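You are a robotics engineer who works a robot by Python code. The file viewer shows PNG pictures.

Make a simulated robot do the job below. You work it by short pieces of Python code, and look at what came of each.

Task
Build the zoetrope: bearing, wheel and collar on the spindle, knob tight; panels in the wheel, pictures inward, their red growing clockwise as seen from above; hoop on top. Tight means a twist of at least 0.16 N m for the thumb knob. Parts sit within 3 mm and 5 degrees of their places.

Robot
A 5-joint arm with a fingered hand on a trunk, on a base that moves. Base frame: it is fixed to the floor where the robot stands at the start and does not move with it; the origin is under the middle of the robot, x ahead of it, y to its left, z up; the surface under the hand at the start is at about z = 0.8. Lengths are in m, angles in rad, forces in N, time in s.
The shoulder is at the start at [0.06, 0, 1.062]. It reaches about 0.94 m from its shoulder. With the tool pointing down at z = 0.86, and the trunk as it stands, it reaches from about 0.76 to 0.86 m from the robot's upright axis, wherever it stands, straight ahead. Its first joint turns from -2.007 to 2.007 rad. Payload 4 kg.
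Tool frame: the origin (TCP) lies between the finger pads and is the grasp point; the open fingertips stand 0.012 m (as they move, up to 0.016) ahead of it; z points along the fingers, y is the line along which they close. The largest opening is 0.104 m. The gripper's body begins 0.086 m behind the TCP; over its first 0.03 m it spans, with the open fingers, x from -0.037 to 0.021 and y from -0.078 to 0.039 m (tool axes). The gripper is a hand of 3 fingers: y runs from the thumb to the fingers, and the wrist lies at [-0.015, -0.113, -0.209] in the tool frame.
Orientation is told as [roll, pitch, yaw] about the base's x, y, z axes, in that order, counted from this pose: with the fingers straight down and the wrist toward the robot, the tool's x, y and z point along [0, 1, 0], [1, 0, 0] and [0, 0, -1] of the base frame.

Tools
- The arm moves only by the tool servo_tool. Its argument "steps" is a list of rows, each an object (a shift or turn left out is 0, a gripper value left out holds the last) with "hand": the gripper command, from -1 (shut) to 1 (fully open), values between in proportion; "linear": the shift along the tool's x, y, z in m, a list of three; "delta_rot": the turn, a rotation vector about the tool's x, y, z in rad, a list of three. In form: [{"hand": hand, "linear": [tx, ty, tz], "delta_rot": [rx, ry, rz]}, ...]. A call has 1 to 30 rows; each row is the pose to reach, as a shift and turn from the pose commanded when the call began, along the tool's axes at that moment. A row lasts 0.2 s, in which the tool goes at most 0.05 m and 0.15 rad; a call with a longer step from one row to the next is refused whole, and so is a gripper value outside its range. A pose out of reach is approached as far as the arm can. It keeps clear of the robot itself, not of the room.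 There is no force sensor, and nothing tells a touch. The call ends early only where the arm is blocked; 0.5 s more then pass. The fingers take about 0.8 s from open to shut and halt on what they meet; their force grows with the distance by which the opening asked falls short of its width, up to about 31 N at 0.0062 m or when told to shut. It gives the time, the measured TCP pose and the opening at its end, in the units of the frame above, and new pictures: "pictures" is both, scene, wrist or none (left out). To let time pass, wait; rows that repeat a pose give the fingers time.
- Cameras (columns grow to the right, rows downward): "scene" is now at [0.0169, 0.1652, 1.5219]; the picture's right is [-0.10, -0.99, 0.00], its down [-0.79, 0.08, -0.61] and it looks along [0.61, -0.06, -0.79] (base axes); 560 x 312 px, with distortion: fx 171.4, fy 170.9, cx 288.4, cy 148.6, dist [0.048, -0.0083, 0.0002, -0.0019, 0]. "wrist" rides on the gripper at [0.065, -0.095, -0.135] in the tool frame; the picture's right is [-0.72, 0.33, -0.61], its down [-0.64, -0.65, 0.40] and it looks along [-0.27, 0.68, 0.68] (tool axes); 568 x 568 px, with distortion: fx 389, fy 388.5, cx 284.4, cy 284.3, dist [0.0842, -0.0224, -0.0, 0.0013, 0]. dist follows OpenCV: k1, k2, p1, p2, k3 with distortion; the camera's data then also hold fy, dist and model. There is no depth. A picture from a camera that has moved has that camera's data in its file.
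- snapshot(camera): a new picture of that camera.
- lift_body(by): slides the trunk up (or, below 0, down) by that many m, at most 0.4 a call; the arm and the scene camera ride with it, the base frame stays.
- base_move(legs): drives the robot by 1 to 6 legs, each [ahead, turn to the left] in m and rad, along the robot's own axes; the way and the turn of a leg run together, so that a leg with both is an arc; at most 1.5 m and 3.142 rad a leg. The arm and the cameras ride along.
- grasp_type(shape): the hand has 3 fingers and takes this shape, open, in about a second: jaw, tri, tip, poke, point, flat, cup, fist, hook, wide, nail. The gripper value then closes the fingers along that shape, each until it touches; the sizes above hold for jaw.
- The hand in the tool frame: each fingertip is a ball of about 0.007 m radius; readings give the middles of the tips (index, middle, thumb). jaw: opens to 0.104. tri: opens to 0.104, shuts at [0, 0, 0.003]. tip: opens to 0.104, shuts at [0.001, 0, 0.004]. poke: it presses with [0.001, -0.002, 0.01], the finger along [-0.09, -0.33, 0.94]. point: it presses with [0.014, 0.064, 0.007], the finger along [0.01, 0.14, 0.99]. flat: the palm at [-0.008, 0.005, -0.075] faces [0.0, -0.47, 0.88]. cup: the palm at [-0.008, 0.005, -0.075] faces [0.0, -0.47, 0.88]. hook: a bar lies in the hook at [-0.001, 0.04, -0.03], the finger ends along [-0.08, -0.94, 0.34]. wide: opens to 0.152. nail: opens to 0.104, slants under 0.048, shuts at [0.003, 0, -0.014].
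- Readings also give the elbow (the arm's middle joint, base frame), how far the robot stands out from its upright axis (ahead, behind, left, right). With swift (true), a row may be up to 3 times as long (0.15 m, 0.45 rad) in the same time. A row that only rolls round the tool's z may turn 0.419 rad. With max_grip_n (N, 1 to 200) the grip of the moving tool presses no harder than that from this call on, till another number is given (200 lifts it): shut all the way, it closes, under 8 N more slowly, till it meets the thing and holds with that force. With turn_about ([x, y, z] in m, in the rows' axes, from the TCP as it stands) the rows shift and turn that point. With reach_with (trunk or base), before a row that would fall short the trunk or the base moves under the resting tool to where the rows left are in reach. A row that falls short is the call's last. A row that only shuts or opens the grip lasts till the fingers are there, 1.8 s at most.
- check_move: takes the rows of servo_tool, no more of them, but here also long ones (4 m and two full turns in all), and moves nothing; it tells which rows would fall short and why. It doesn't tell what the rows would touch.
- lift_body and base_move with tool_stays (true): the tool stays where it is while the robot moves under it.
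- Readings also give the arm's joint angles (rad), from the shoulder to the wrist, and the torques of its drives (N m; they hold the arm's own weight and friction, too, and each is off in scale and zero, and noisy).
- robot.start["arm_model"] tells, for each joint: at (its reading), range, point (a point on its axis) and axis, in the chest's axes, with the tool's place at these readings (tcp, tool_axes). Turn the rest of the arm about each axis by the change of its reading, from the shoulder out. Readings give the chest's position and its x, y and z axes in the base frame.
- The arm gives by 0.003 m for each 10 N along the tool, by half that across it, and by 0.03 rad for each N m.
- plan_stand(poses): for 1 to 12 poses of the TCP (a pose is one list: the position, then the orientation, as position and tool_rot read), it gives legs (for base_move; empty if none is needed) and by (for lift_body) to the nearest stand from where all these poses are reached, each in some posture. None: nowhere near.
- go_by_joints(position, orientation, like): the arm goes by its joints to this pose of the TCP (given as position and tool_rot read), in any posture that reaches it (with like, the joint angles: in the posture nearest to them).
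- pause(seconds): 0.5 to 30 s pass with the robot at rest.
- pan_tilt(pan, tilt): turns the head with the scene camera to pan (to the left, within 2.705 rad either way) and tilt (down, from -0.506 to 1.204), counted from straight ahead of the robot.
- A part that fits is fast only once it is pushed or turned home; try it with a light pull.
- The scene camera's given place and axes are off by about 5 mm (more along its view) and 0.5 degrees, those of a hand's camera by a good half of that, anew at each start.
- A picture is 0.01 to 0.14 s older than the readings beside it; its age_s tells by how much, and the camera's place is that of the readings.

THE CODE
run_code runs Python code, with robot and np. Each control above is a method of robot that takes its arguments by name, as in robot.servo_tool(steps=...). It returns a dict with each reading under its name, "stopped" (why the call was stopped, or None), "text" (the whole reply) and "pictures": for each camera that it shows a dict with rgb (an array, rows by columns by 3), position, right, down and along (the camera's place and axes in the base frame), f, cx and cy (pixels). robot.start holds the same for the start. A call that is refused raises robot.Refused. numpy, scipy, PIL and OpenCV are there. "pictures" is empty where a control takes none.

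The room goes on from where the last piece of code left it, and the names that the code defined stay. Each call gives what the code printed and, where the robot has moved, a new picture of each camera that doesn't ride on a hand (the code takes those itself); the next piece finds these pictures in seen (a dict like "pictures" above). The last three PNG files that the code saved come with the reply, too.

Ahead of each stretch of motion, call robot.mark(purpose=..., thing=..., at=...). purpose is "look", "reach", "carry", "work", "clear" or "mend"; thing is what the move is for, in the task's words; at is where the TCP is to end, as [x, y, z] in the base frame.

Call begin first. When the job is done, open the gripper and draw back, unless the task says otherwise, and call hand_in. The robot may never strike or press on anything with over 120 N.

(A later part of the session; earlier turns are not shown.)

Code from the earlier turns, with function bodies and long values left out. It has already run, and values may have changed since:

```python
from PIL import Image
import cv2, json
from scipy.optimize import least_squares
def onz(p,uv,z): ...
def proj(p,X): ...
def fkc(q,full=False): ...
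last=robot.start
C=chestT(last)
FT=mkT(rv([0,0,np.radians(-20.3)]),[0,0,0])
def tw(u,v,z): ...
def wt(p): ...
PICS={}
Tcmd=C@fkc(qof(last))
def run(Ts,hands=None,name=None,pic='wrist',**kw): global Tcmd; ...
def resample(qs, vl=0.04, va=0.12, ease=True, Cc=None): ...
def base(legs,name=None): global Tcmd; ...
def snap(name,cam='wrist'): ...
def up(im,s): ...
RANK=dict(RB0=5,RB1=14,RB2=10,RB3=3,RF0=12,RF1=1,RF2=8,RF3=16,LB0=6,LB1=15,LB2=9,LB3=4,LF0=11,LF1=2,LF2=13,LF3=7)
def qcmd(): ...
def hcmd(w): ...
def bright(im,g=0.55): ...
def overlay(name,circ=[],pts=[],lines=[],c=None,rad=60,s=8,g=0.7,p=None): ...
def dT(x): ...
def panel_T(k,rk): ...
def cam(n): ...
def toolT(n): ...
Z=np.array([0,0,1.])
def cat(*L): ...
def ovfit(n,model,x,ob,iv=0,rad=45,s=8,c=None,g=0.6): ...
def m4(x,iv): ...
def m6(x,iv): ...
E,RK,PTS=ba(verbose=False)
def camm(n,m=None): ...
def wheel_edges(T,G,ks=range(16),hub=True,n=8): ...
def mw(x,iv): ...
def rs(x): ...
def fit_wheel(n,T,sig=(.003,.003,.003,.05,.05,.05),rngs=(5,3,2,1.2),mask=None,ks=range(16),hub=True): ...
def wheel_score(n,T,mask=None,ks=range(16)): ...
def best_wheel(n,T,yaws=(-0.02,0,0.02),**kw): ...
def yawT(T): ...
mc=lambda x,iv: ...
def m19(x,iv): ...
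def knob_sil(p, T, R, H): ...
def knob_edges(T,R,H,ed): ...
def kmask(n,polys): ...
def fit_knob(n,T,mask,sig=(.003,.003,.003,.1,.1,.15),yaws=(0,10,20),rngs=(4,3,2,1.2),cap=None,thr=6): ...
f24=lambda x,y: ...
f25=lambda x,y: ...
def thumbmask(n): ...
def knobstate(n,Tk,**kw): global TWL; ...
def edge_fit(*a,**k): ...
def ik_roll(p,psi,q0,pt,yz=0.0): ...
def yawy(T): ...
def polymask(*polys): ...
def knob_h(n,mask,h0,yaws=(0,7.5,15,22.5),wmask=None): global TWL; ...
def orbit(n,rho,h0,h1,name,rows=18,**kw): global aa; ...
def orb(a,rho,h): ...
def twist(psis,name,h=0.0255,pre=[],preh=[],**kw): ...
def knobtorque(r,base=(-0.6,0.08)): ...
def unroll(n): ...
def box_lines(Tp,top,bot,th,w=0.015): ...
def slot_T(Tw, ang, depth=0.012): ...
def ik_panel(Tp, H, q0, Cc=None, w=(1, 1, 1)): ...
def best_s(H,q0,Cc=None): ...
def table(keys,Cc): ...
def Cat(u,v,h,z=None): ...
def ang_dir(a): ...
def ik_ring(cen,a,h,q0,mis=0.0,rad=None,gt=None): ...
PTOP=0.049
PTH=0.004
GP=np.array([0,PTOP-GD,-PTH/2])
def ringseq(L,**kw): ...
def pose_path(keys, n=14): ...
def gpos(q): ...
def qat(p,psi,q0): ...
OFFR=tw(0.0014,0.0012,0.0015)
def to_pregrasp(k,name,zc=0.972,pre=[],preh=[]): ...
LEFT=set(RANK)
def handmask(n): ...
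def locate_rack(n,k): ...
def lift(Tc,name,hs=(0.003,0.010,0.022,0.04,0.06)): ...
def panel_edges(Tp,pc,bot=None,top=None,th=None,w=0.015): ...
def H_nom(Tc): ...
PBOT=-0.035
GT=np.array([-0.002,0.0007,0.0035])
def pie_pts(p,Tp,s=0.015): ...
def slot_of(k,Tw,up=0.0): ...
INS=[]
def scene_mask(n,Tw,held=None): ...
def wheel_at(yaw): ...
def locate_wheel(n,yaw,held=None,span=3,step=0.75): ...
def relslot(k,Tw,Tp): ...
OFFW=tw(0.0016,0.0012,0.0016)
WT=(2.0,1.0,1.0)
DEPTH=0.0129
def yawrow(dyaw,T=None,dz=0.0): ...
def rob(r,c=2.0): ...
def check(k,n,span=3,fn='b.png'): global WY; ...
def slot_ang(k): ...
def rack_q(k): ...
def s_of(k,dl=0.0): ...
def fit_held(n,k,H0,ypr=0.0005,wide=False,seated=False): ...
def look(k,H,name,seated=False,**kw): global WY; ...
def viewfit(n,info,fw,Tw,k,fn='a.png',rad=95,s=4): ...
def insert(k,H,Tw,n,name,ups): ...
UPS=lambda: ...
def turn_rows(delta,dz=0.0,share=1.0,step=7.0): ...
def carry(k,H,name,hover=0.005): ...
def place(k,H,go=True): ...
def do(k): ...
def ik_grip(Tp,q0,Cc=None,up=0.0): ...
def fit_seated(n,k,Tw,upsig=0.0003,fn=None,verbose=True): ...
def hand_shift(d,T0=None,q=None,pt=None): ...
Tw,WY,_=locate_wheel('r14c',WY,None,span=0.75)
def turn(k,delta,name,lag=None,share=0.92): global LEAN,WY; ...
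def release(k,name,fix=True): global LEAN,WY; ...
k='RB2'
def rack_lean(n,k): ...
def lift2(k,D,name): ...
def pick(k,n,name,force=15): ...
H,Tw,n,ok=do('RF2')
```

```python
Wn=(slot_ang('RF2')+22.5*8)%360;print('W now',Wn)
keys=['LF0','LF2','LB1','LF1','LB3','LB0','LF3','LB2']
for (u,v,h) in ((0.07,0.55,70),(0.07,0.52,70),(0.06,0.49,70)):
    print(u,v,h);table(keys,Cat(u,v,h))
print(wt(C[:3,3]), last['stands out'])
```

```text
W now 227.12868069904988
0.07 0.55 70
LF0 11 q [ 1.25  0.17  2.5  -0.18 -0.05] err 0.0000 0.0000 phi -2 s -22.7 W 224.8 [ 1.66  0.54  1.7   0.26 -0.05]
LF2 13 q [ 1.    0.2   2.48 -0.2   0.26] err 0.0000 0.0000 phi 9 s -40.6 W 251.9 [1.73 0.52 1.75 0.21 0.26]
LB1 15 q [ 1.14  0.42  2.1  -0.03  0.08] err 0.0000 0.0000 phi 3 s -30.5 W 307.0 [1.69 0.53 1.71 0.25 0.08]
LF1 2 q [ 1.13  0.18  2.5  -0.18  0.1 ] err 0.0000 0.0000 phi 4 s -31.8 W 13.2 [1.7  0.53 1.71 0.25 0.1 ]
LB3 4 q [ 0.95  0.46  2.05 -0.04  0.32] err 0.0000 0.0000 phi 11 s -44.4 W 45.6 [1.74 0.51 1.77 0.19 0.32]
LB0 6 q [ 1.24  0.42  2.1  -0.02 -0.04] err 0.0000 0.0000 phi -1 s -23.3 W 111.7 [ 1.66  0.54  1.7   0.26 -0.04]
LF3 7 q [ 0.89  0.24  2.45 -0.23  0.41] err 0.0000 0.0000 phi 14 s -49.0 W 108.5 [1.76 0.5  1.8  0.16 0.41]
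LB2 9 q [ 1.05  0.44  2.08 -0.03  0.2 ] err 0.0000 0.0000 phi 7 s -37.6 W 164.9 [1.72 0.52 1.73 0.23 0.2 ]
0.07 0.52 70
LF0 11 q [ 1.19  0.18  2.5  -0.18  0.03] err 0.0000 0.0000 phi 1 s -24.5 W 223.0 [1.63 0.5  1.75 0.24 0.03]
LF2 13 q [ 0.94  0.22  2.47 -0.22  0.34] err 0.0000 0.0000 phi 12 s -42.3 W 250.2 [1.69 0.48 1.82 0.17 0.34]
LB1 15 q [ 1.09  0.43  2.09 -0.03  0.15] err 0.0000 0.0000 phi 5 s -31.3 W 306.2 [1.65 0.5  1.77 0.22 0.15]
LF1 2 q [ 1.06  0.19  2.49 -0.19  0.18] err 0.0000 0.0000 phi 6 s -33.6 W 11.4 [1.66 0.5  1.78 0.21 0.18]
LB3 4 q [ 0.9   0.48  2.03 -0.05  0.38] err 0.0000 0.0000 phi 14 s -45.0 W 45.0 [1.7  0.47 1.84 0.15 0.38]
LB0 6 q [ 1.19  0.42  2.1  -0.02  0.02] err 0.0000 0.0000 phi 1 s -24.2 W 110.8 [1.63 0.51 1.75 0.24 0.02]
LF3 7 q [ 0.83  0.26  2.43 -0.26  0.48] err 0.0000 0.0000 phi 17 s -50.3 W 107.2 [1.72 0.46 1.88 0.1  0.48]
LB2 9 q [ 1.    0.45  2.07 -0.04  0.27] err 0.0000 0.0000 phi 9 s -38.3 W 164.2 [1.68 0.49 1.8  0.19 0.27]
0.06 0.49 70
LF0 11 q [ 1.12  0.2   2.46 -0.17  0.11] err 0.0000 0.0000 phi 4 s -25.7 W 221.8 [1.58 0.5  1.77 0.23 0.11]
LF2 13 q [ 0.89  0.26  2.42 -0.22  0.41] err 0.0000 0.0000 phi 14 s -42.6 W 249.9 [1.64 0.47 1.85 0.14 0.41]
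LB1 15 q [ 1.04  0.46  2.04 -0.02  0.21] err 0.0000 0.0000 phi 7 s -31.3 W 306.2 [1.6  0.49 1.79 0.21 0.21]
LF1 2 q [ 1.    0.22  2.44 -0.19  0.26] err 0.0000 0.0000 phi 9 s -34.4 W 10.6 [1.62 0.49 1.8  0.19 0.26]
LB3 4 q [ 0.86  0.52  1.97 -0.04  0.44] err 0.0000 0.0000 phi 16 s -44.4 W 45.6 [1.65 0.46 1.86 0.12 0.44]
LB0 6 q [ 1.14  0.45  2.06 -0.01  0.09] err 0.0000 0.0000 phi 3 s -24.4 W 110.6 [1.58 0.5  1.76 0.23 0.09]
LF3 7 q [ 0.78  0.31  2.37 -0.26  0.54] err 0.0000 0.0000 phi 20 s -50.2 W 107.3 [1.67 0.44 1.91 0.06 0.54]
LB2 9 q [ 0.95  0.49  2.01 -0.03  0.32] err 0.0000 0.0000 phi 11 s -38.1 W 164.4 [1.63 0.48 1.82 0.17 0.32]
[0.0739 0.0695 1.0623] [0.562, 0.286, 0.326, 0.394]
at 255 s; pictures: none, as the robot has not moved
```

```python
Tw,_,_=locate_wheel('p8d',WY,None,span=0.75)
T,t=fit_seated('p8d','RF2',Tw)
LEAN=None
release('RF2','r8')
def arcs(p,h,legs):
    out=[(p.copy(),h)]
    for L,th in legs:
        for i in range(20):
            p=p+L/20*np.array([np.cos(h+th/40),np.sin(h+th/40)]);h+=th/20;out.append((p.copy(),h))
    return out
p0=wt(C[:3,3])[:2];h0=np.arctan2(C[1,0],C[0,0])+np.radians(20.3)
Cg=Cat(0.068,0.55,70);pg=wt(Cg[:3,3])[:2];hg=np.radians(70)
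s=least_squares(lambda x:arcs(p0,h0,[(x[0],x[1]),(x[0],hg-h0-x[1])])[-1][0]-pg,[0.2,0.8]);L_,th_=s.x
LEGS=[[float(L_),float(th_)],[float(L_),float(hg-h0-th_)]];print(LEGS,np.degrees(h0+th_))
pa=arcs(p0,h0,LEGS)
for p,h in pa[::4]:
    R=np.array([[np.cos(h),-np.sin(h)],[np.sin(h),np.cos(h)]])
    cs=np.array([[.286,.326],[.286,-.326],[-.286,.326],[-.286,-.326]])@R.T+p
    hand=p+R@(np.array([0.06,0])+0.41*np.array([np.cos(-1.25),np.sin(-1.25)]))
    print(np.round(p,3),round(np.degrees(h)),'corners',np.round(cs,2).tolist(),'hand',np.round(hand,2))
```

```text
wheel yaw -222.88 centre [0.5472 0.333  0.8857] tilt [-0.0031  0.0058] score 57/89 [56, 57, 51]
seated 8 pie e 8 edges 11 bottom [ 0.7  0.1 -0.2] top [-2.2  0.   0.4] rot [ 0.4 -0.7  2. ] pie res 0.9
t=256.8 stop None tab [0.6081 0.4061 0.9645] grip 0.0223 q [ 0.675  0.372  1.906  0.112 -0.443]
   err mm(table) [0.2 1.3 0.8] rot mrad(tool) [-1.7 -2.9  1.2] chest [0.0935, 0.0396, 1.0623] tq [ -0.54 -13.91  -6.96  -0.58   0.1 ]
wheel yaw -222.84 centre [0.547  0.3335 0.886 ] tilt [0.0029 0.0029] score 55/83 [45, 55, 54, 54, 34]
seated 8 pie e 9 edges 34 bottom [ 0.5 -0.5 -0.3] top [ 0.1 -0.5 -0. ] rot [ 0.2 -0.   0.3] pie res 0.8
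[[0.21924608645155796, 0.8900450850821102], [0.21924608645155796, -0.8452179360339]] 118.42742050350085
[0.074 0.07 ] 67 corners [[-0.12, 0.46], [0.48, 0.21], [-0.34, -0.07], [0.27, -0.32]] hand [0.51 0.1 ]
[0.087 0.111] 78 corners [[-0.17, 0.46], [0.47, 0.32], [-0.29, -0.1], [0.34, -0.24]] hand [0.51 0.21]
[0.093 0.155] 88 corners [[-0.22, 0.45], [0.43, 0.43], [-0.24, -0.12], [0.41, -0.14]] hand [0.49 0.33]
[0.09  0.199] 98 corners [[-0.27, 0.44], [0.37, 0.53], [-0.19, -0.13], [0.45, -0.04]] hand [0.45 0.44]
[0.08  0.241] 108 corners [[-0.32, 0.41], [0.3, 0.61], [-0.14, -0.13], [0.48, 0.07]] hand [0.39 0.54]
[0.063 0.281] 118 corners [[-0.36, 0.38], [0.21, 0.69], [-0.09, -0.13], [0.49, 0.19]] hand [0.32 0.63]
[0.046 0.322] 109 corners [[-0.36, 0.49], [0.26, 0.7], [-0.17, -0.05], [0.45, 0.16]] hand [0.35 0.63]
[0.035 0.364] 99 corners [[-0.33, 0.6], [0.31, 0.7], [-0.24, 0.03], [0.4, 0.13]] hand [0.39 0.61]
[0.032 0.408] 89 corners [[-0.29, 0.7], [0.36, 0.69], [-0.3, 0.13], [0.35, 0.12]] hand [0.42 0.59]
[0.036 0.451] 80 corners [[-0.23, 0.79], [0.41, 0.67], [-0.34, 0.23], [0.31, 0.11]] hand [0.45 0.57]
[0.047 0.494] 70 corners [[-0.16, 0.87], [0.45, 0.65], [-0.36, 0.34], [0.26, 0.11]] hand [0.48 0.54]
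at 257 s; pictures: scene, b.png
```

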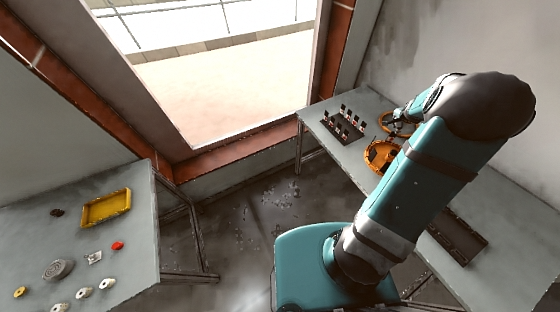

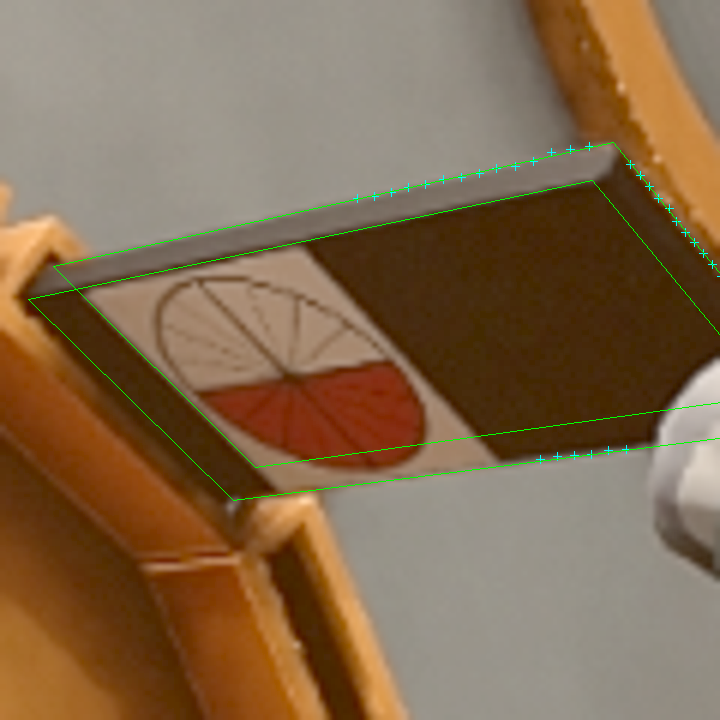

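```python
snap('s60','scene')
p=PICS['s60']
im=cv2.resize(bright(p['rgb']) if False else (255*(p['rgb']/255.)**0.7).astype(np.uint8),None,fx=3.4,fy=3.4,interpolation=cv2.INTER_CUBIC)
def dr(P,col):
    uv=(proj(p,np.array(P))+0.5)*3.4-0.5
    cv2.polylines(im,[uv.round().astype(np.int32)],False,col,1)
for pp,h in (pa[0],pa[20],pa[30],pa[-1]):
    R=np.array([[np.cos(h),-np.sin(h)],[np.sin(h),np.cos(h)]])
    cs=np.array([[.286,.326],[.286,-.326],[-.286,-.326],[-.286,.326],[.286,.326]])@R.T+pp
    pts=np.vstack([np.linspace(a,b,10) for a,b in zip(cs[:-1],cs[1:])])
    dr([tw(a,b,0.0) for a,b in pts],(0,255,0))
dr([tw(u,0.95,0) for u in np.linspace(-0.6,0.6,20)],(255,0,0))
dr([tw(-0.43,v,0) for v in np.linspace(0.3,0.95,20)],(255,0,255))
dr([tw(-0.43,v,0.8) for v in np.linspace(0.3,0.95,20)],(255,0,255))
Image.fromarray(im).save('a.png')
```

```text
at 257 s; pictures: a.png
```

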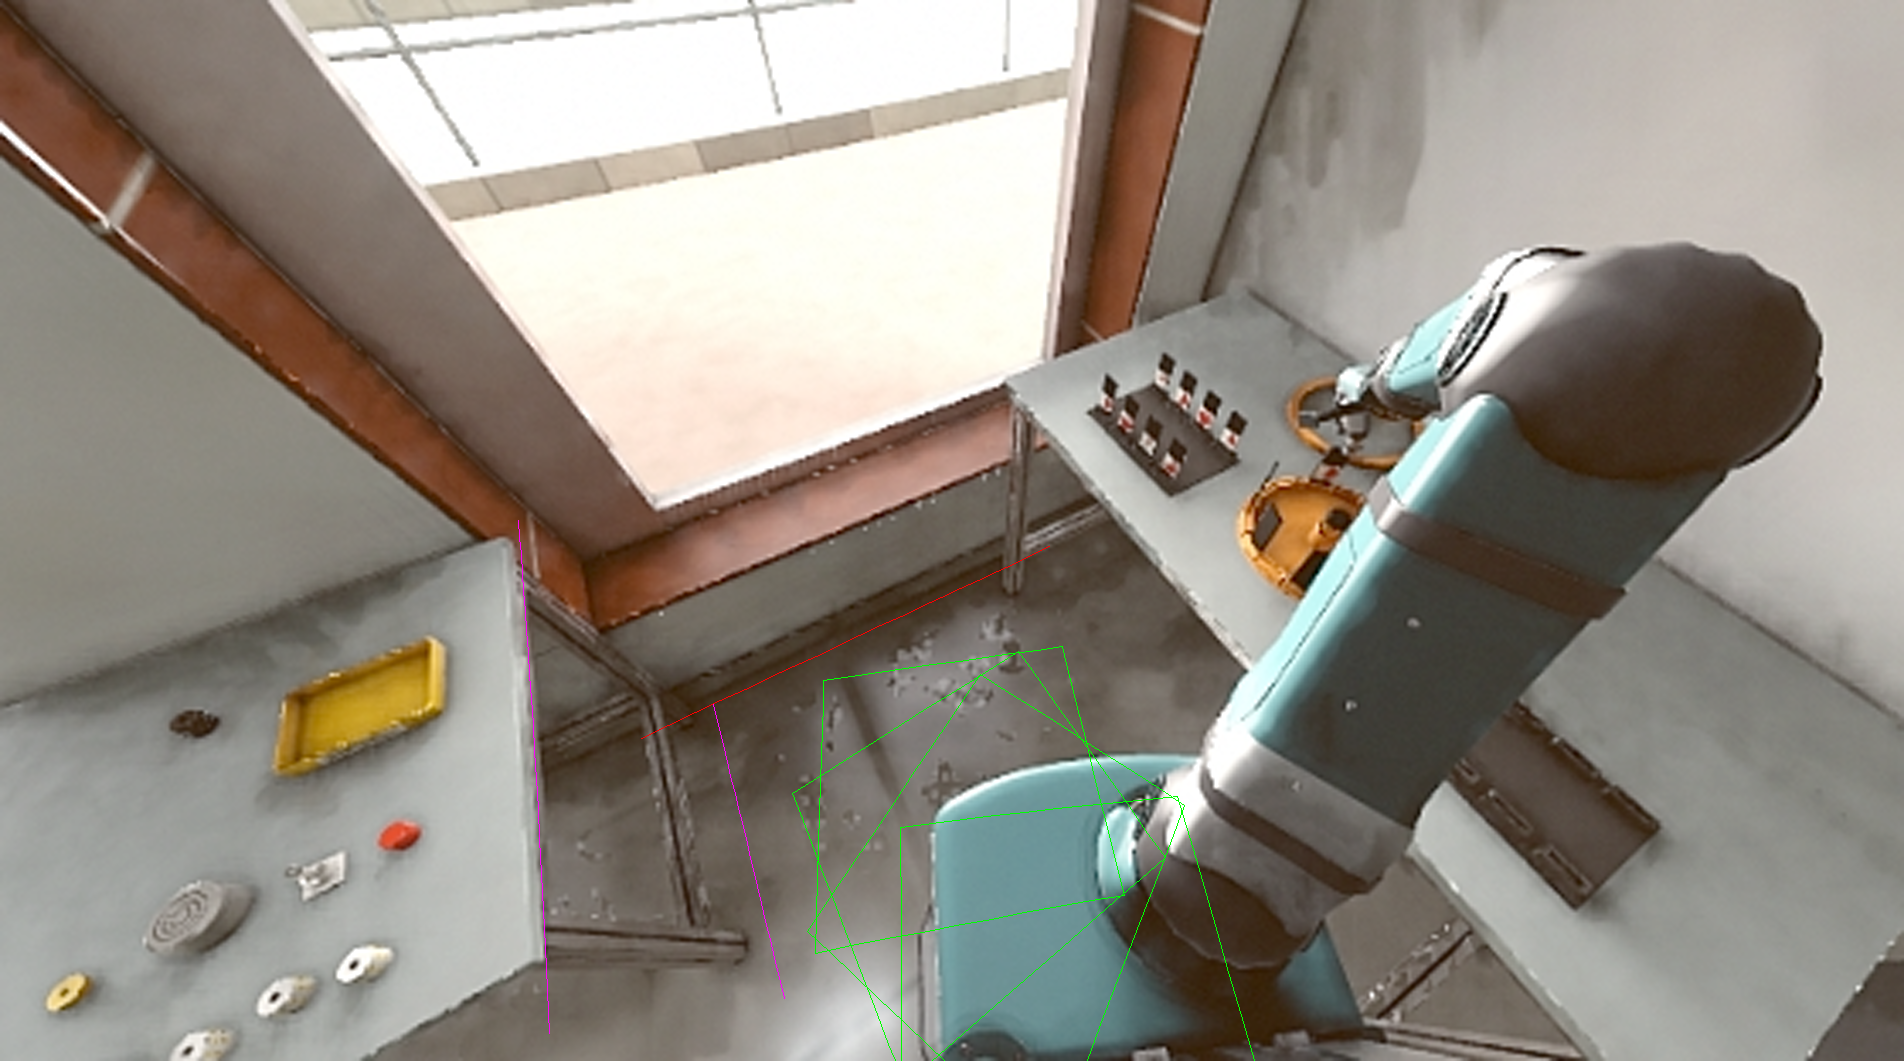

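```python
Tp=panel_T('LF0',RK)
qg,e=ik_grip(Tp,np.array([1.25,0.17,2.5,-0.18,-0.05]),Cg,up=0.105);print(np.round(qg,3),e)
q0=qcmd();a=gpos(q0);b=gpos(qg);print(wt(a),wt(b))
mid=lambda t,z:np.r_[(a+(b-a)*t)[:2],z];ps=lambda t:q0[4]+(qg[4]-q0[4])*t
keys=[q0,qat(mid(0.08,0.979),ps(.1),q0),qat(mid(0.3,0.983),ps(.35),q0),qat(mid(0.65,0.983),ps(.7),qg),qg]
Ts,Q=resample(pose_path(keys),vl=0.042)
print(np.round([wt(T[:3,3]) for T in Ts],3))
robot.mark(purpose='reach',thing='panel with 11 red sectors',at=list(map(float,(Tp@np.r_[GP,1])[:3])))
run(Ts)
base(LEGS,'s61')
```

```text
[ 1.252 -0.105  2.402  0.198 -0.055] 2.4069635173873394e-13
[0.6107 0.4035 0.9609] [0.502  0.1056 0.983 ]
[[0.604 0.392 0.976]
 [0.591 0.357 0.984]
 [0.578 0.32  0.986]
 [0.564 0.283 0.986]
 [0.551 0.247 0.986]
 [0.538 0.211 0.986]
 [0.526 0.177 0.986]
 [0.514 0.143 0.986]
 [0.505 0.119 0.986]
 [0.501 0.108 0.986]]
t=259.4 stop None tab [0.5021 0.1086 0.9861] grip 0.0223 q [ 1.25  -0.101  2.4    0.194 -0.054]
   err mm(table) [ 0.7  0.9 -0.3] rot mrad(tool) [-4.2 -0.1 -2.5] chest [0.0933, 0.0396, 1.0623] tq [-0.07 -5.97 -6.8  -0.48  0.03]
t=264.4 stop None tab [0.4701 0.5543 0.9862] grip 0.0223 q [ 1.251 -0.101  2.4    0.194 -0.049]
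   err mm(table) [1.2 0.3 0.4] rot mrad(tool) [-3.8  3.6  5.8] chest [0.2127, 0.4492, 1.0616] tq [-0.64 -7.07 -6.98 -0.64  0.07]
[0.2134, 0.453, 0.873] shoulder [0.064  0.5515 1.0616] heading 70.200246802936
at 264 s; pictures: scene
```

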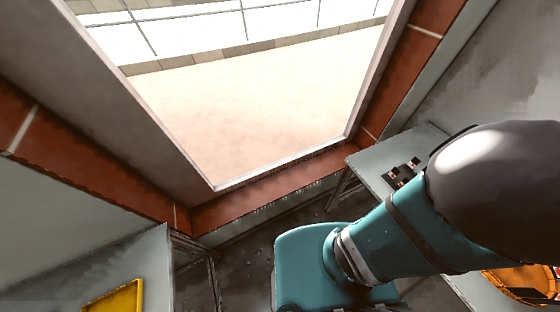

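```python
snap('w62','wrist')
Tp=locate_rack('w62','LF0')
p=cam('w62');L=[]
for j in sorted(LEFT): L+=[proj(p,l) for l in box_lines(panel_T(j,RK),PTOP,PBOT+DEPTH,PTH)]
Image.fromarray(overlay('w62',circ=[],pts=[],lines=L,c=(284,284),rad=284,s=2,g=.7)).save('a.png')
T=toolT('w62');print('tool true-cmd',FT[:3,:3].T@(T[:3,3]-Tcmd[:3,3]), C[:3,2])
```

```text
rack fit [('LB0', 15), ('LB1', 11), ('LB2', 14), ('LB3', 15), ('LF0', 11), ('LF1', 13)] shift mm [ 0.3  0.1 -0.2 -0.2  0.9 -1.1] res [ 0.2  0.1  0.1  0.   0.   0.1 -0.1  0.  -0.  -0.1 -0.1 -0. ]
tool true-cmd [0.002  0.0002 0.0005] [-0.0003 -0.0002  1.    ]
at 264 s; pictures: a.png
```

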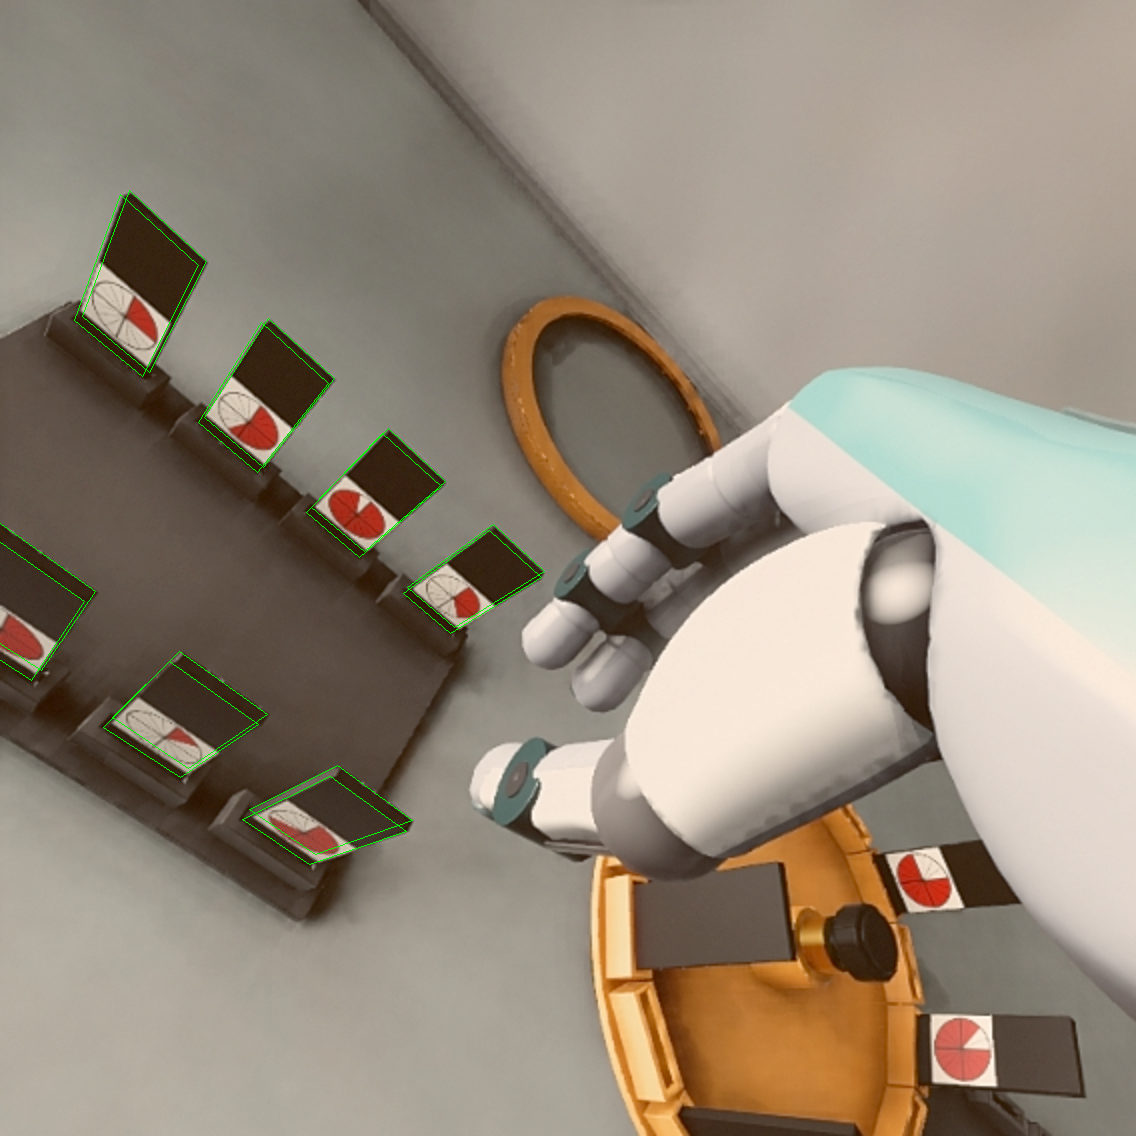

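```python
k='LF0';nm='p11'
Tp=panel_T(k,RK);Tp[:3,3]-=OFFR;q=qcmd();Ts=[]
for u in (0.085,0.055,0.035,0.027): q,e=ik_grip(Tp,q,up=u);Ts.append(C@fkc(q))
robot.mark(purpose='reach',thing='panel with 11 red sectors',at=list(map(float,(Tp@np.r_[GP,1])[:3])))
run(Ts,name=nm+'a')
H,info=pick(k,nm+'a',nm+'b')
g=(H@np.r_[GP,1])[:3];print(g,info['e'],info['med'])
```

```text
t=265.6 stop None tab [0.4734 0.5509 0.9084] grip 0.0223 q [ 1.26   0.105  2.466 -0.08  -0.054]
   err mm(table) [2.  1.2 1.4] rot mrad(tool) [-1.9  5.1  3.3] chest [0.2129, 0.4494, 1.0616] tq [-0.45 -8.19 -4.91 -0.7   0.1 ]
rack fit [('LB1', 11), ('LB2', 13), ('LB3', 14), ('LF0', 10), ('LF1', 14)] shift mm [ 0.5  0.4  1.3 -0.2  1.1 -1.2] res [ 0.1  0.   0.   0.  -0.   0.  -0.  -0.1 -0.1  0. ]
slot -20.3 ideal -22.3 yaw bias 1.6
off [0.0013 0.0014 0.0006]
t=268.2 stop None tab [0.4728 0.55   0.8816] grip 0.0 q [ 1.258  0.185  2.478 -0.173 -0.086]
   err mm(table) [1.3 0.3 0.7] rot mrad(tool) [-2.7  4.3  4.9] chest [0.213, 0.4493, 1.0616] tq [-0.73 -9.28 -4.87 -0.58  0.1 ]
[[0.0059, 0.0067, 0.0045], [-0.0115, 0.0062, 0.0046], [0.0, -0.007, 0.0027]]
held LF0 pie e 12 edges 24 med 0.31 grip pt [-1.6  0.4  2.7] yp 1.1 rot [-0.6 -2.2 -3.1] bottom [ 2.3 -0.3 74.6] scale [ 0.001 -0.005]
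in rack: shift [ 0.8  1.8 -0.2] rot [-0.3 -1.  -0.1]
t=269.7 stop None tab [0.4741 0.5503 0.941 ] grip 0.0 q [ 1.257  0.01   2.44   0.04  -0.086]
   err mm(table) [2.1 0.6 0.1] rot mrad(tool) [-2.7  4.1  4.9] chest [0.2131, 0.4493, 1.0616] tq [-0.88 -7.91 -6.14 -0.52  0.11]
[[0.0059, 0.0067, 0.0045], [-0.0115, 0.0062, 0.0046], [0.0, -0.007, 0.0027]]
held LF0 pie e 13 edges 49 med 0.20 grip pt [-1.7  0.3  2.7] yp 1.1 rot [-1.5 -2.7 -3.7] bottom [ 3.  -1.5 74.5] scale [ 0.001 -0.005]
[-0.0017  0.0003  0.0027] 12.872050110018643 0.19612843583383135
at 270 s; pictures: scene, c.png
```

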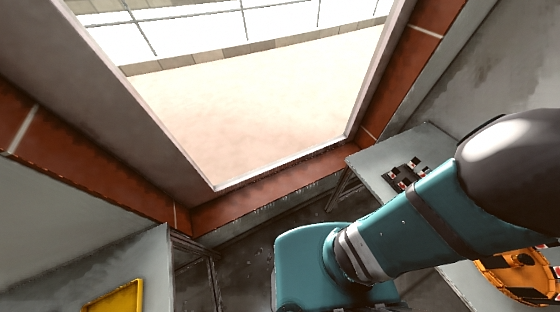

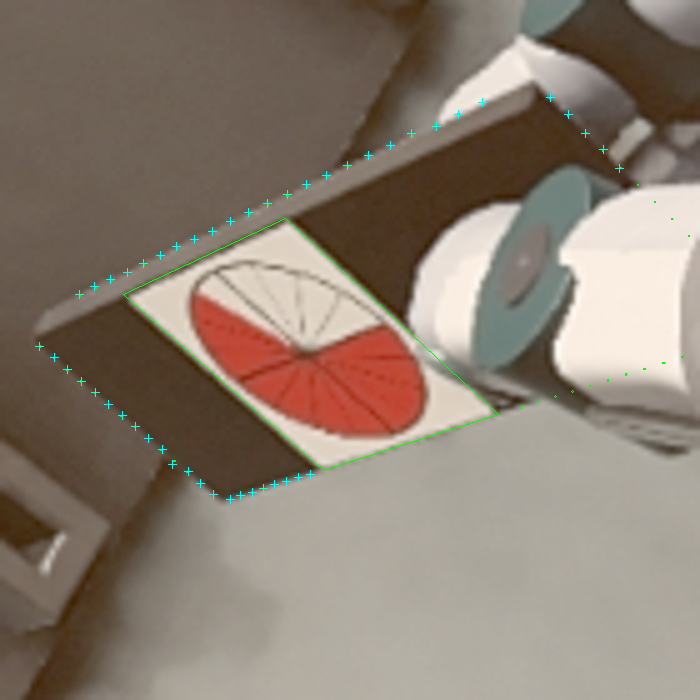

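```python
def boxdist(P,Tb):
    L=(P-Tb[:3,3])@Tb[:3,:3]
    d=np.maximum(np.maximum(np.array([-0.015,PBOT,-PTH])-L,L-np.array([0.015,PTOP,0])),0);return np.linalg.norm(d,axis=1)
PP=np.array([[x,y,z] for x in np.linspace(-.015,.015,7) for y in np.linspace(PBOT,PTOP,22) for z in (0,-PTH)])
def clearance(Ts,H,k):
    Tw=wheel_at(WY);Tw[:3,3]-=OFFW;obs=[(j,slot_of(j,Tw)) for j in INS]+[(j,panel_T(j,RK)) for j in LEFT if j!=k]
    best=(1,None,None)
    for i,(A,B) in enumerate(zip([Tcmd]+Ts[:-1],Ts)):
        PA=PP@(A@H)[:3,:3].T+(A@H)[:3,3];PB=PP@(B@H)[:3,:3].T+(B@H)[:3,3]
        for t in np.linspace(0,1,8):
            P=PA+(PB-PA)*t
            for j,Tb in obs:
                d=boxdist(P,Tb).min()
                if d<best[0]: best=(d,RANK[j],i)
    return best
def carry(k,H,name,hover=0.005):
    q0=qcmd();Tw=wheel_at(WY);Tw[:3,3]-=OFFW
    S_=slot_of(k,Tw,DEPTH+hover);d=S_[:3,3]-C[:3,3]; j1=np.arctan2(C[1,0],C[0,0])-np.arctan2(d[1],d[0])
    qg,er,ep=ik_panel(S_,H,np.array([j1,0.4,1.8,0.2,q0[4]]),w=WT);print('planned rot err',np.round(er,1),'best s %.1f'%best_s(H,qg)[0],'slot at %.1f'%slot_ang(k))
    a=gpos(q0);b=gpos(qg);L=GP[1]-PBOT;zc=0.963+L
    mid=lambda t,z:np.r_[(a+(b-a)*t)[:2],z]; ps=lambda t:q0[4]+(qg[4]-q0[4])*t
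    qs=[ik_panel(slot_of(k,Tw,u),H,qg,w=WT)[0] for u in (0.091,0.078,0.052,0.03)]
    keys=[q0,qat(mid(0.01,max(a[2]+0.02,0.908+L)),q0[4],q0),qat(mid(0.22,zc-0.004),ps(.3),q0),qat(mid(0.6,zc),ps(.7),qg),qat(mid(0.92,zc-0.002),qg[4],qg),qs[0]]
    Ts,Q=resample(pose_path(keys),vl=0.04)
    Ts+=[C@fkc(q) for q in qs[1:]+[qg]]
    c1=clearance(Ts[:-4],H,k);c2=clearance(Ts,H,k);print('clearance',c1,c2,len(Ts))
    assert c1[0]>0.007 and c2[0]>0.004
    robot.mark(purpose='carry',thing='panel with %d red sectors'%RANK[k],at=list(map(float,b-(DEPTH+hover)*Z)))
    run(Ts,name=name)
H,Tw,n,ok=place(k,H)
```

```text
planned rot err [-0.  -0.8  1.1] best s -23.1 slot at -20.3
clearance (np.float64(0.010210970634646871), 10, 10) (np.float64(0.006483216642329809), 10, 14) 15
t=273.1 stop None tab [0.6377 0.3026 0.9506] grip 0.0 q [ 1.653  0.517  1.691  0.257 -0.129]
   err mm(table) [0.6 0.9 0.1] rot mrad(tool) [-0.4  3.2  4.8] chest [0.213, 0.4492, 1.0616] tq [ -0.47 -16.68  -7.01  -0.74   0.08]
held LF0 pie e 15 edges 24 med 0.08 grip pt [-1.9  1.   3.2] yp 1.1 rot [-2.7 -2.8 -3.9] bottom [ 3.  -2.3 74.9] scale [-0.002 -0.002]
wheel yaw -222.65 centre [0.5471 0.3336 0.8862] tilt [-0.0025 -0.0025] score 54/70 [41, 50, 53, 53, 33]
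panel rel seat: bottom (along, up, inward) mm [ 1.1 15.   0.8] top [-0.2 15.  -1. ] rot deg [-1.2 -1.3  0.9]
rot err [-0.  -0.8  1.1] off [0.0016 0.0006 0.0007]
t=274.8 stop None tab [0.6383 0.3043 0.9353] grip 0.0 q [ 1.649  0.531  1.724  0.187 -0.127]
   err mm(table) [ 1.4  1.  -0.2] rot mrad(tool) [-2.6  6.1  9.1] chest [0.213, 0.4493, 1.0616] tq [ -0.69 -17.03  -6.98  -0.63   0.15]
held LF0 pie e 14 edges 25 med 0.08 grip pt [-2.1  0.6  3. ] yp 0.8 rot [-3.2 -2.9 -2.8] bottom [ 1.5 -3.4 74.8] scale [ 0.001 -0.001]
wheel yaw -223.22 centre [0.546  0.3332 0.8851] tilt [-0.0019 -0.0001] score 59/70 [58, 58, 52, 28, 29]
panel rel seat: bottom (along, up, inward) mm [ 0.3  0.9 -0.1] top [-2.5  0.9 -0.8] rot deg [-0.5 -0.9  1.9]
SEATED
at 275 s; pictures: scene, a.png
```

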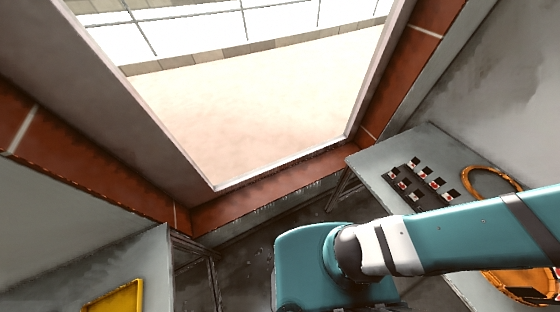

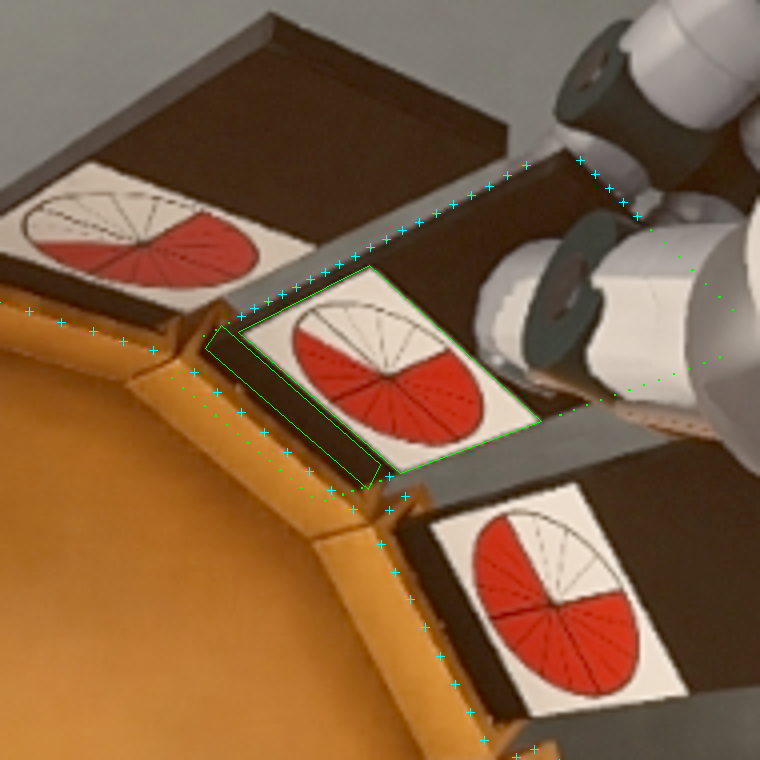

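```python
print(s_of('LF2'),slot_ang('LF2'))
turn('LF0',s_of('LF2')-slot_ang('LF2'),'t11')
release('LF0','r11')
print(WY, slot_ang('LF2'))
```

```text
-40.0450175029652 -65.72361183996583
phi -5 -> -24 q [ 1.55  0.47  1.87  0.01 -0.6 ]
t=276.2 stop None tab [0.6406 0.3511 0.9355] grip 0.0 q [ 1.548  0.473  1.866  0.014 -0.593]
   err mm(table) [ 1.1 -0.8  0.7] rot mrad(tool) [0.9 5.  2.9] chest [0.2129, 0.4493, 1.0617] tq [ -0.82 -15.27  -6.24  -0.56   0.1 ]
[[0.0055, 0.0058, 0.0048], [-0.0105, 0.0046, 0.0036], [-0.0002, -0.0058, 0.0008]]
wheel yaw -196.36 centre [0.5474 0.3333 0.8854] tilt [-0.      0.0007] score 53/65 [16, 14, 17, 27, 28, 36, 37, 51, 52, 48, 36, 34, 22]
turn error 1.2
seated 11 pie e 10 edges 9 bottom [ 1.2  0.3 -0.5] top [-3.8  0.1  1.4] rot [ 1.3 -0.2  3.4] pie res 0.8
t=278.1 stop None tab [0.6396 0.3515 0.9659] grip 0.0215 q [ 1.546  0.421  1.843  0.089 -0.592]
   err mm(table) [ 0.1 -0.4  1.1] rot mrad(tool) [1.  6.6 8.2] chest [0.2131, 0.4492, 1.0616] tq [ -0.4  -14.91  -6.63  -0.75   0.14]
wheel yaw -196.14 centre [0.547  0.3329 0.8853] tilt [ 0.0009 -0.0015] score 51/63 [46, 48, 51, 46, 24]
seated 11 pie e 11 edges 36 bottom [ 0.6 -1.1 -0.3] top [ 0.3 -1.1 -0.5] rot [-0.1  0.   0.2] pie res 0.9
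-196.1406485421548 -38.64064854215479
at 278 s; pictures: scene, a.png, b.png
```

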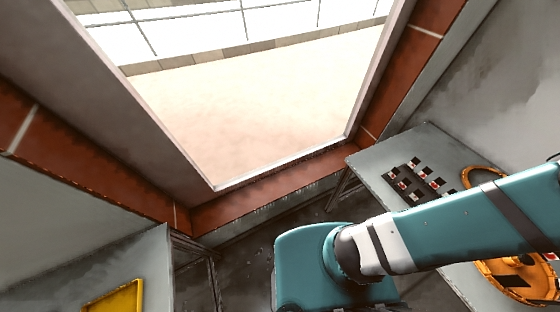

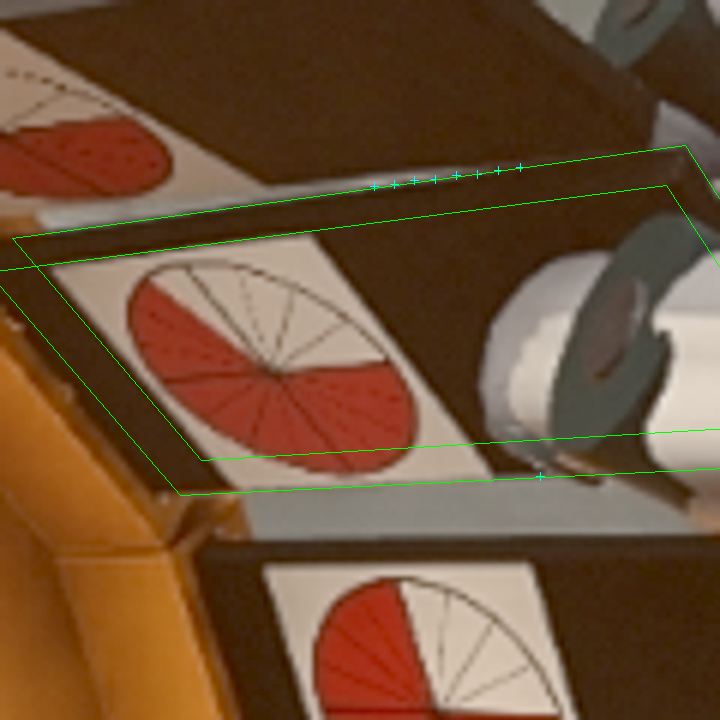

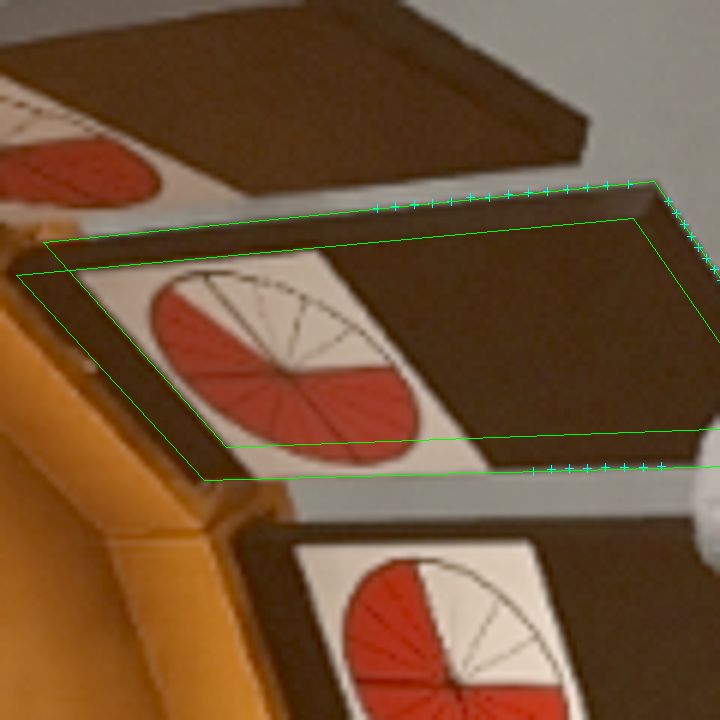

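```python
H,Tw,n,ok=do('LF2')
```

```text
t=280.8 stop None tab [0.4728 0.6615 0.9081] grip 0.0215 q [ 1.018  0.131  2.452 -0.105  0.248]
   err mm(table) [2.9 0.2 0.8] rot mrad(tool) [-5.3  1.3  1.4] chest [0.2128, 0.4493, 1.0616] tq [-1.02 -9.08 -5.54 -0.52  0.04]
rack fit [('LB3', 15), ('LF1', 13), ('LF2', 10), ('LF3', 12)] shift mm [ 0.9  0.   1.5 -0.9  2.   0.6] res [ 0.1 -0.  -0.1  0.   0.  -0.1 -0.   0. ]
slot -38.6 ideal -40.0 yaw bias 1.1
off [0.0018 0.0004 0.0007]
t=283.3 stop None tab [0.4727 0.6625 0.8823] grip 0.0085 q [ 1.014  0.209  2.461 -0.195  0.229]
   err mm(table) [3.3 0.4 1.2] rot mrad(tool) [-8.4  5.3  2.1] chest [0.213, 0.4493, 1.0616] tq [-0.66 -9.93 -4.82 -0.43  0.1 ]
[[0.0057, 0.0078, 0.0013], [-0.0121, 0.0061, 0.0049], [0.0, -0.0076, 0.0017]]
held LF2 pie e 11 edges 21 med 0.47 grip pt [-4.9  1.2  5.7] yp 1.1 rot [-0.8 -1.1  6.6] bottom [-13.1   0.1  77.2] scale [0.004 0.012]
in rack: shift [ 2.9 -2.3 -0.7] rot [-0.5 -0.  -1.5]
t=284.8 stop None tab [0.4717 0.663  0.9415] grip 0.0053 q [1.011 0.038 2.426 0.012 0.232]
   err mm(table) [1.9 0.7 0.4] rot mrad(tool) [-3.6  7.2  3.8] chest [0.2131, 0.4494, 1.0616] tq [-0.53 -7.84 -6.02 -0.64  0.12]
[[0.0054, 0.0081, 0.0017], [-0.0107, 0.0035, 0.0032], [0.0024, -0.0085, 0.002]]
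held LF2 pie e 13 edges 46 med 0.06 grip pt [-2.7 -0.6  4.7] yp 0.2 rot [ -4.8 -16.2   9.7] bottom [-13.8  -8.2  75.5] scale [ 0.003 -0.002]
planned rot err [ 0.4 -6.2  7.9] best s -57.3 slot at -38.6
clearance (np.float64(0.008812036575034205), 12, 12) (np.float64(0.0), 12, 16) 17
Traceback (most recent call last):
  File "code122", line 1, in <module>
    H,Tw,n,ok=do('LF2')
              ~~^^^^^^^
  File "code89", line 19, in do
    if info['e']<22 and info['med']<0.45 and np.linalg.norm(g-GT)<0.004: return place(k,H)
                                                                                ~~~~~^^^^^
  File "code89", line 4, in place
    carry(k,H,n)
    ~~~~~^^^^^^^
  File "code120", line 27, in carry
    assert c1[0]>0.007 and c2[0]>0.004
           ^^^^^^^^^^^^^^^^^^^^^^^^^^^
AssertionError
at 285 s; pictures: scene, c.png
```

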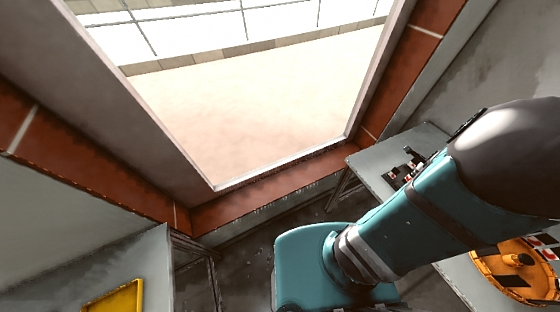

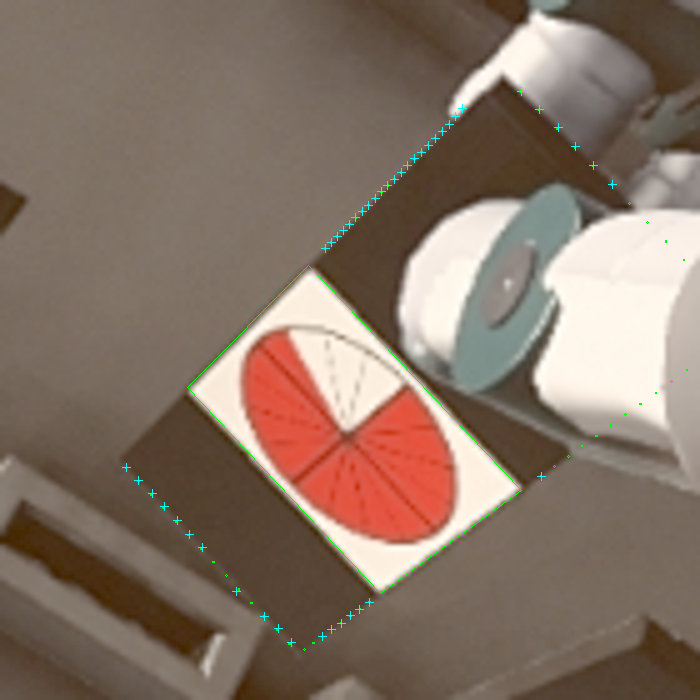

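```python
k='LF2'
H0=np.linalg.inv(toolT('p13b'))@panel_T(k,RK)@dT([0,0.06,0,0,np.radians(-15),0])
H,info=fit_held('p13b',k,H0,wide=True)
robot.mark(purpose='mend',thing='panel with 13 red sectors',at=list(map(float,Tcmd[:3,3])))
r=run([Tcmd.copy()]*2,name='p13e',max_grip_n=3);print(r['fingertips'])
H,info=fit_held('p13e',k,H,wide=True)
Image.fromarray(overlay('p13e',circ=info['circ'],pts=info['pts'],lines=info['lines'],c=(245,380),rad=80,s=5,g=.55)).save('c.png')
Image.fromarray(overlay('p13bg',circ=[],pts=[],lines=[],c=(260,370),rad=80,s=5,g=.55)).save('b.png')
```

```text
held LF2 pie e 13 edges 46 med 0.06 grip pt [-2.7 -0.6  4.7] yp 0.2 rot [ -4.8 -16.2   9.7] bottom [-13.8  -8.2  75.5] scale [ 0.003 -0.002]
t=285.7 stop None tab [0.4715 0.6631 0.9413] grip 0.0049 q [1.011 0.04  2.426 0.01  0.232]
   err mm(table) [1.8 0.7 0.2] rot mrad(tool) [-3.6  7.2  3.8] chest [0.2129, 0.4493, 1.0616] tq [-0.45 -8.11 -5.81 -0.64  0.13]
[[0.0064, 0.0087, 0.0031], [-0.0107, 0.0035, 0.0032], [0.0005, -0.0099, 0.0029]]
held LF2 pie e 13 edges 41 med 0.09 grip pt [-3.6 -1.4  5.5] yp -0.3 rot [ -3.7 -18.   12.2] bottom [-17.9  -8.3  75.7] scale [ 0.005 -0.003]
at 286 s; pictures: scene, c.png, b.png
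```

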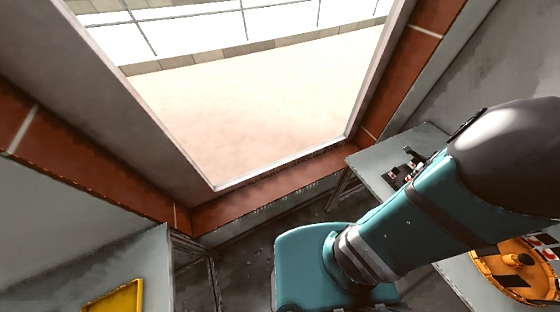

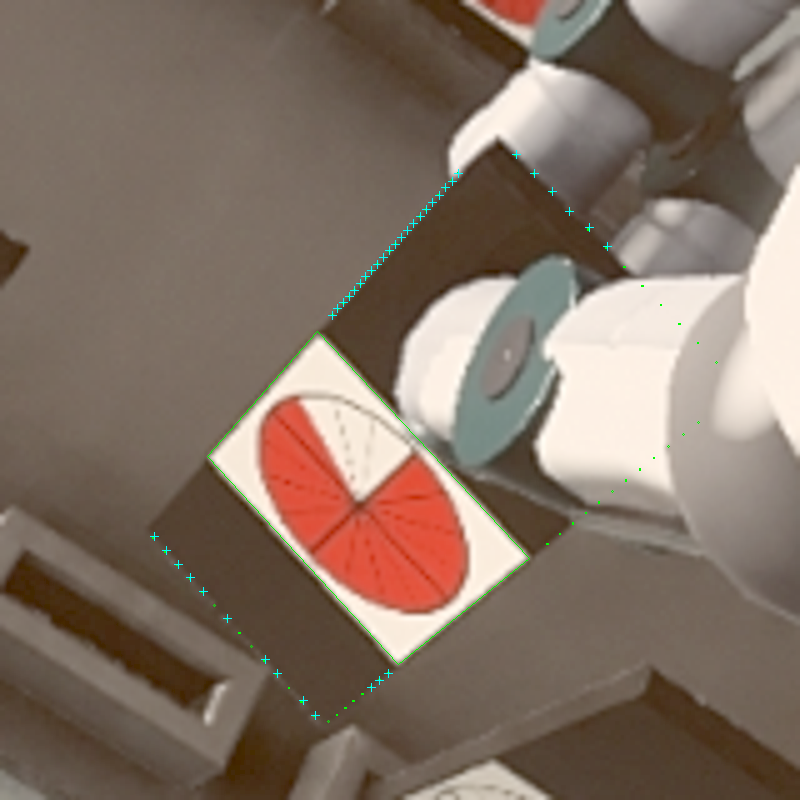

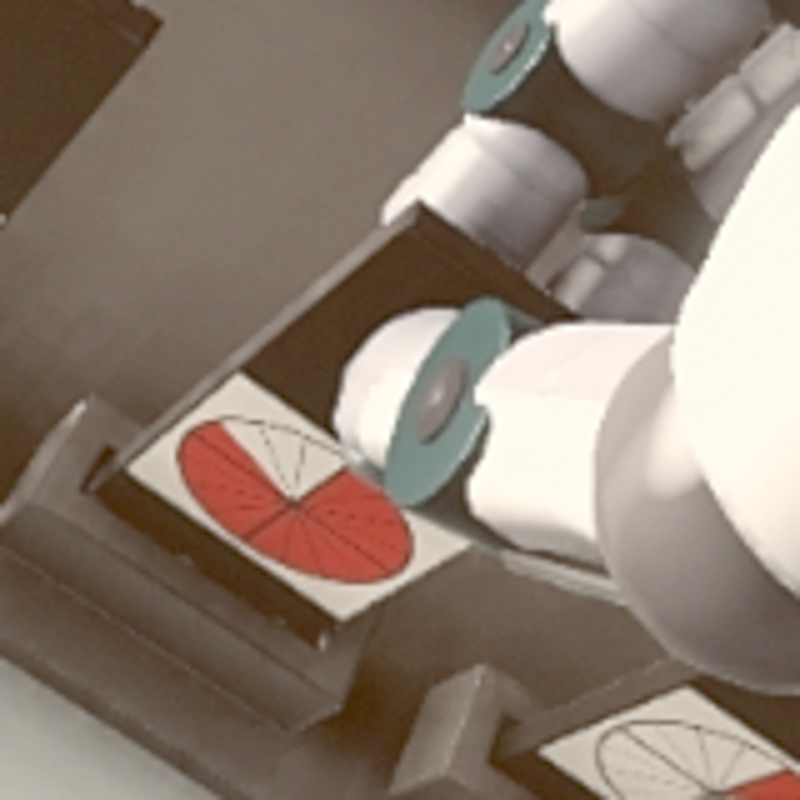

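```python
p=cam('p10a')
for top,bot in (((204.2,427.5),(190.5,427)),((138,368),(123.5,372))):
    P=onz(p,np.array(top)-0.4,0.819)
    s=least_squares(lambda z:proj(p,np.r_[P[:2],z[0]])-(np.array(bot)-0.4),[0.806]);print(wt(P),s.x,s.fun)
k='LF2'
def Hrot(H,a):  # pivot the panel in its own plane about the grip point
    G=dT([*GP,0,0,0]);return H@G@dT([0,0,0,0,0,a])@np.linalg.inv(G)
H12=H@dT([*GP,0,0,0])@dT([0,0,0,0,np.radians(1.5),0])@np.linalg.inv(dT([*GP,0,0,0]))
qw=np.array([1.72,0.5,1.75,0.2,0.0])
for a in (0,-8,-12,-14,-16,-18):
    print(a,round(best_s(Hrot(H12,np.radians(a)),qw)[0],1))
print(slot_ang(k))
```

```text
[ 0.5942 -0.0319  0.819 ] [0.8052] [0.1713 1.7864]
[0.5951 0.0243 0.819 ] [0.803] [0.045  0.1565]
0 -61.2
-8 -51.1
-12 -45.3
-14 -42.3
-16 -39.1
-18 -35.9
-38.64064854215479
at 286 s; pictures: none, as the robot has not moved
```

```python
ims=[]
for n,c in (('p13e',(180,450)),('w62',(130,415))):
    p=cam(n);L=[]
    for j in ('LF0','LF1','LF2','LF3'):
        T=panel_T(j,RK)
        for y in (PBOT+DEPTH,PBOT):
            L.append(proj(p,np.array([(T@[a,y,b-PTH/2,1])[:3] for a,b in ((-.0205,.0072),(.0205,.0072),(.0205,-.0072),(-.0205,-.0072),(-.0205,.0072))])))
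    ims.append(overlay(n,circ=[],pts=[],lines=L,c=c,rad=95,s=5,g=.45))
Image.fromarray(np.hstack(ims)).save('a.png')
ims=[overlay(n,circ=[],pts=[],lines=[],c=c,rad=95,s=5,g=.45) for n,c in (('p13e',(180,450)),('w62',(130,415)))]
Image.fromarray(np.hstack(ims)).save('b.png')
```

```text
at 286 s; pictures: a.png, b.png
```

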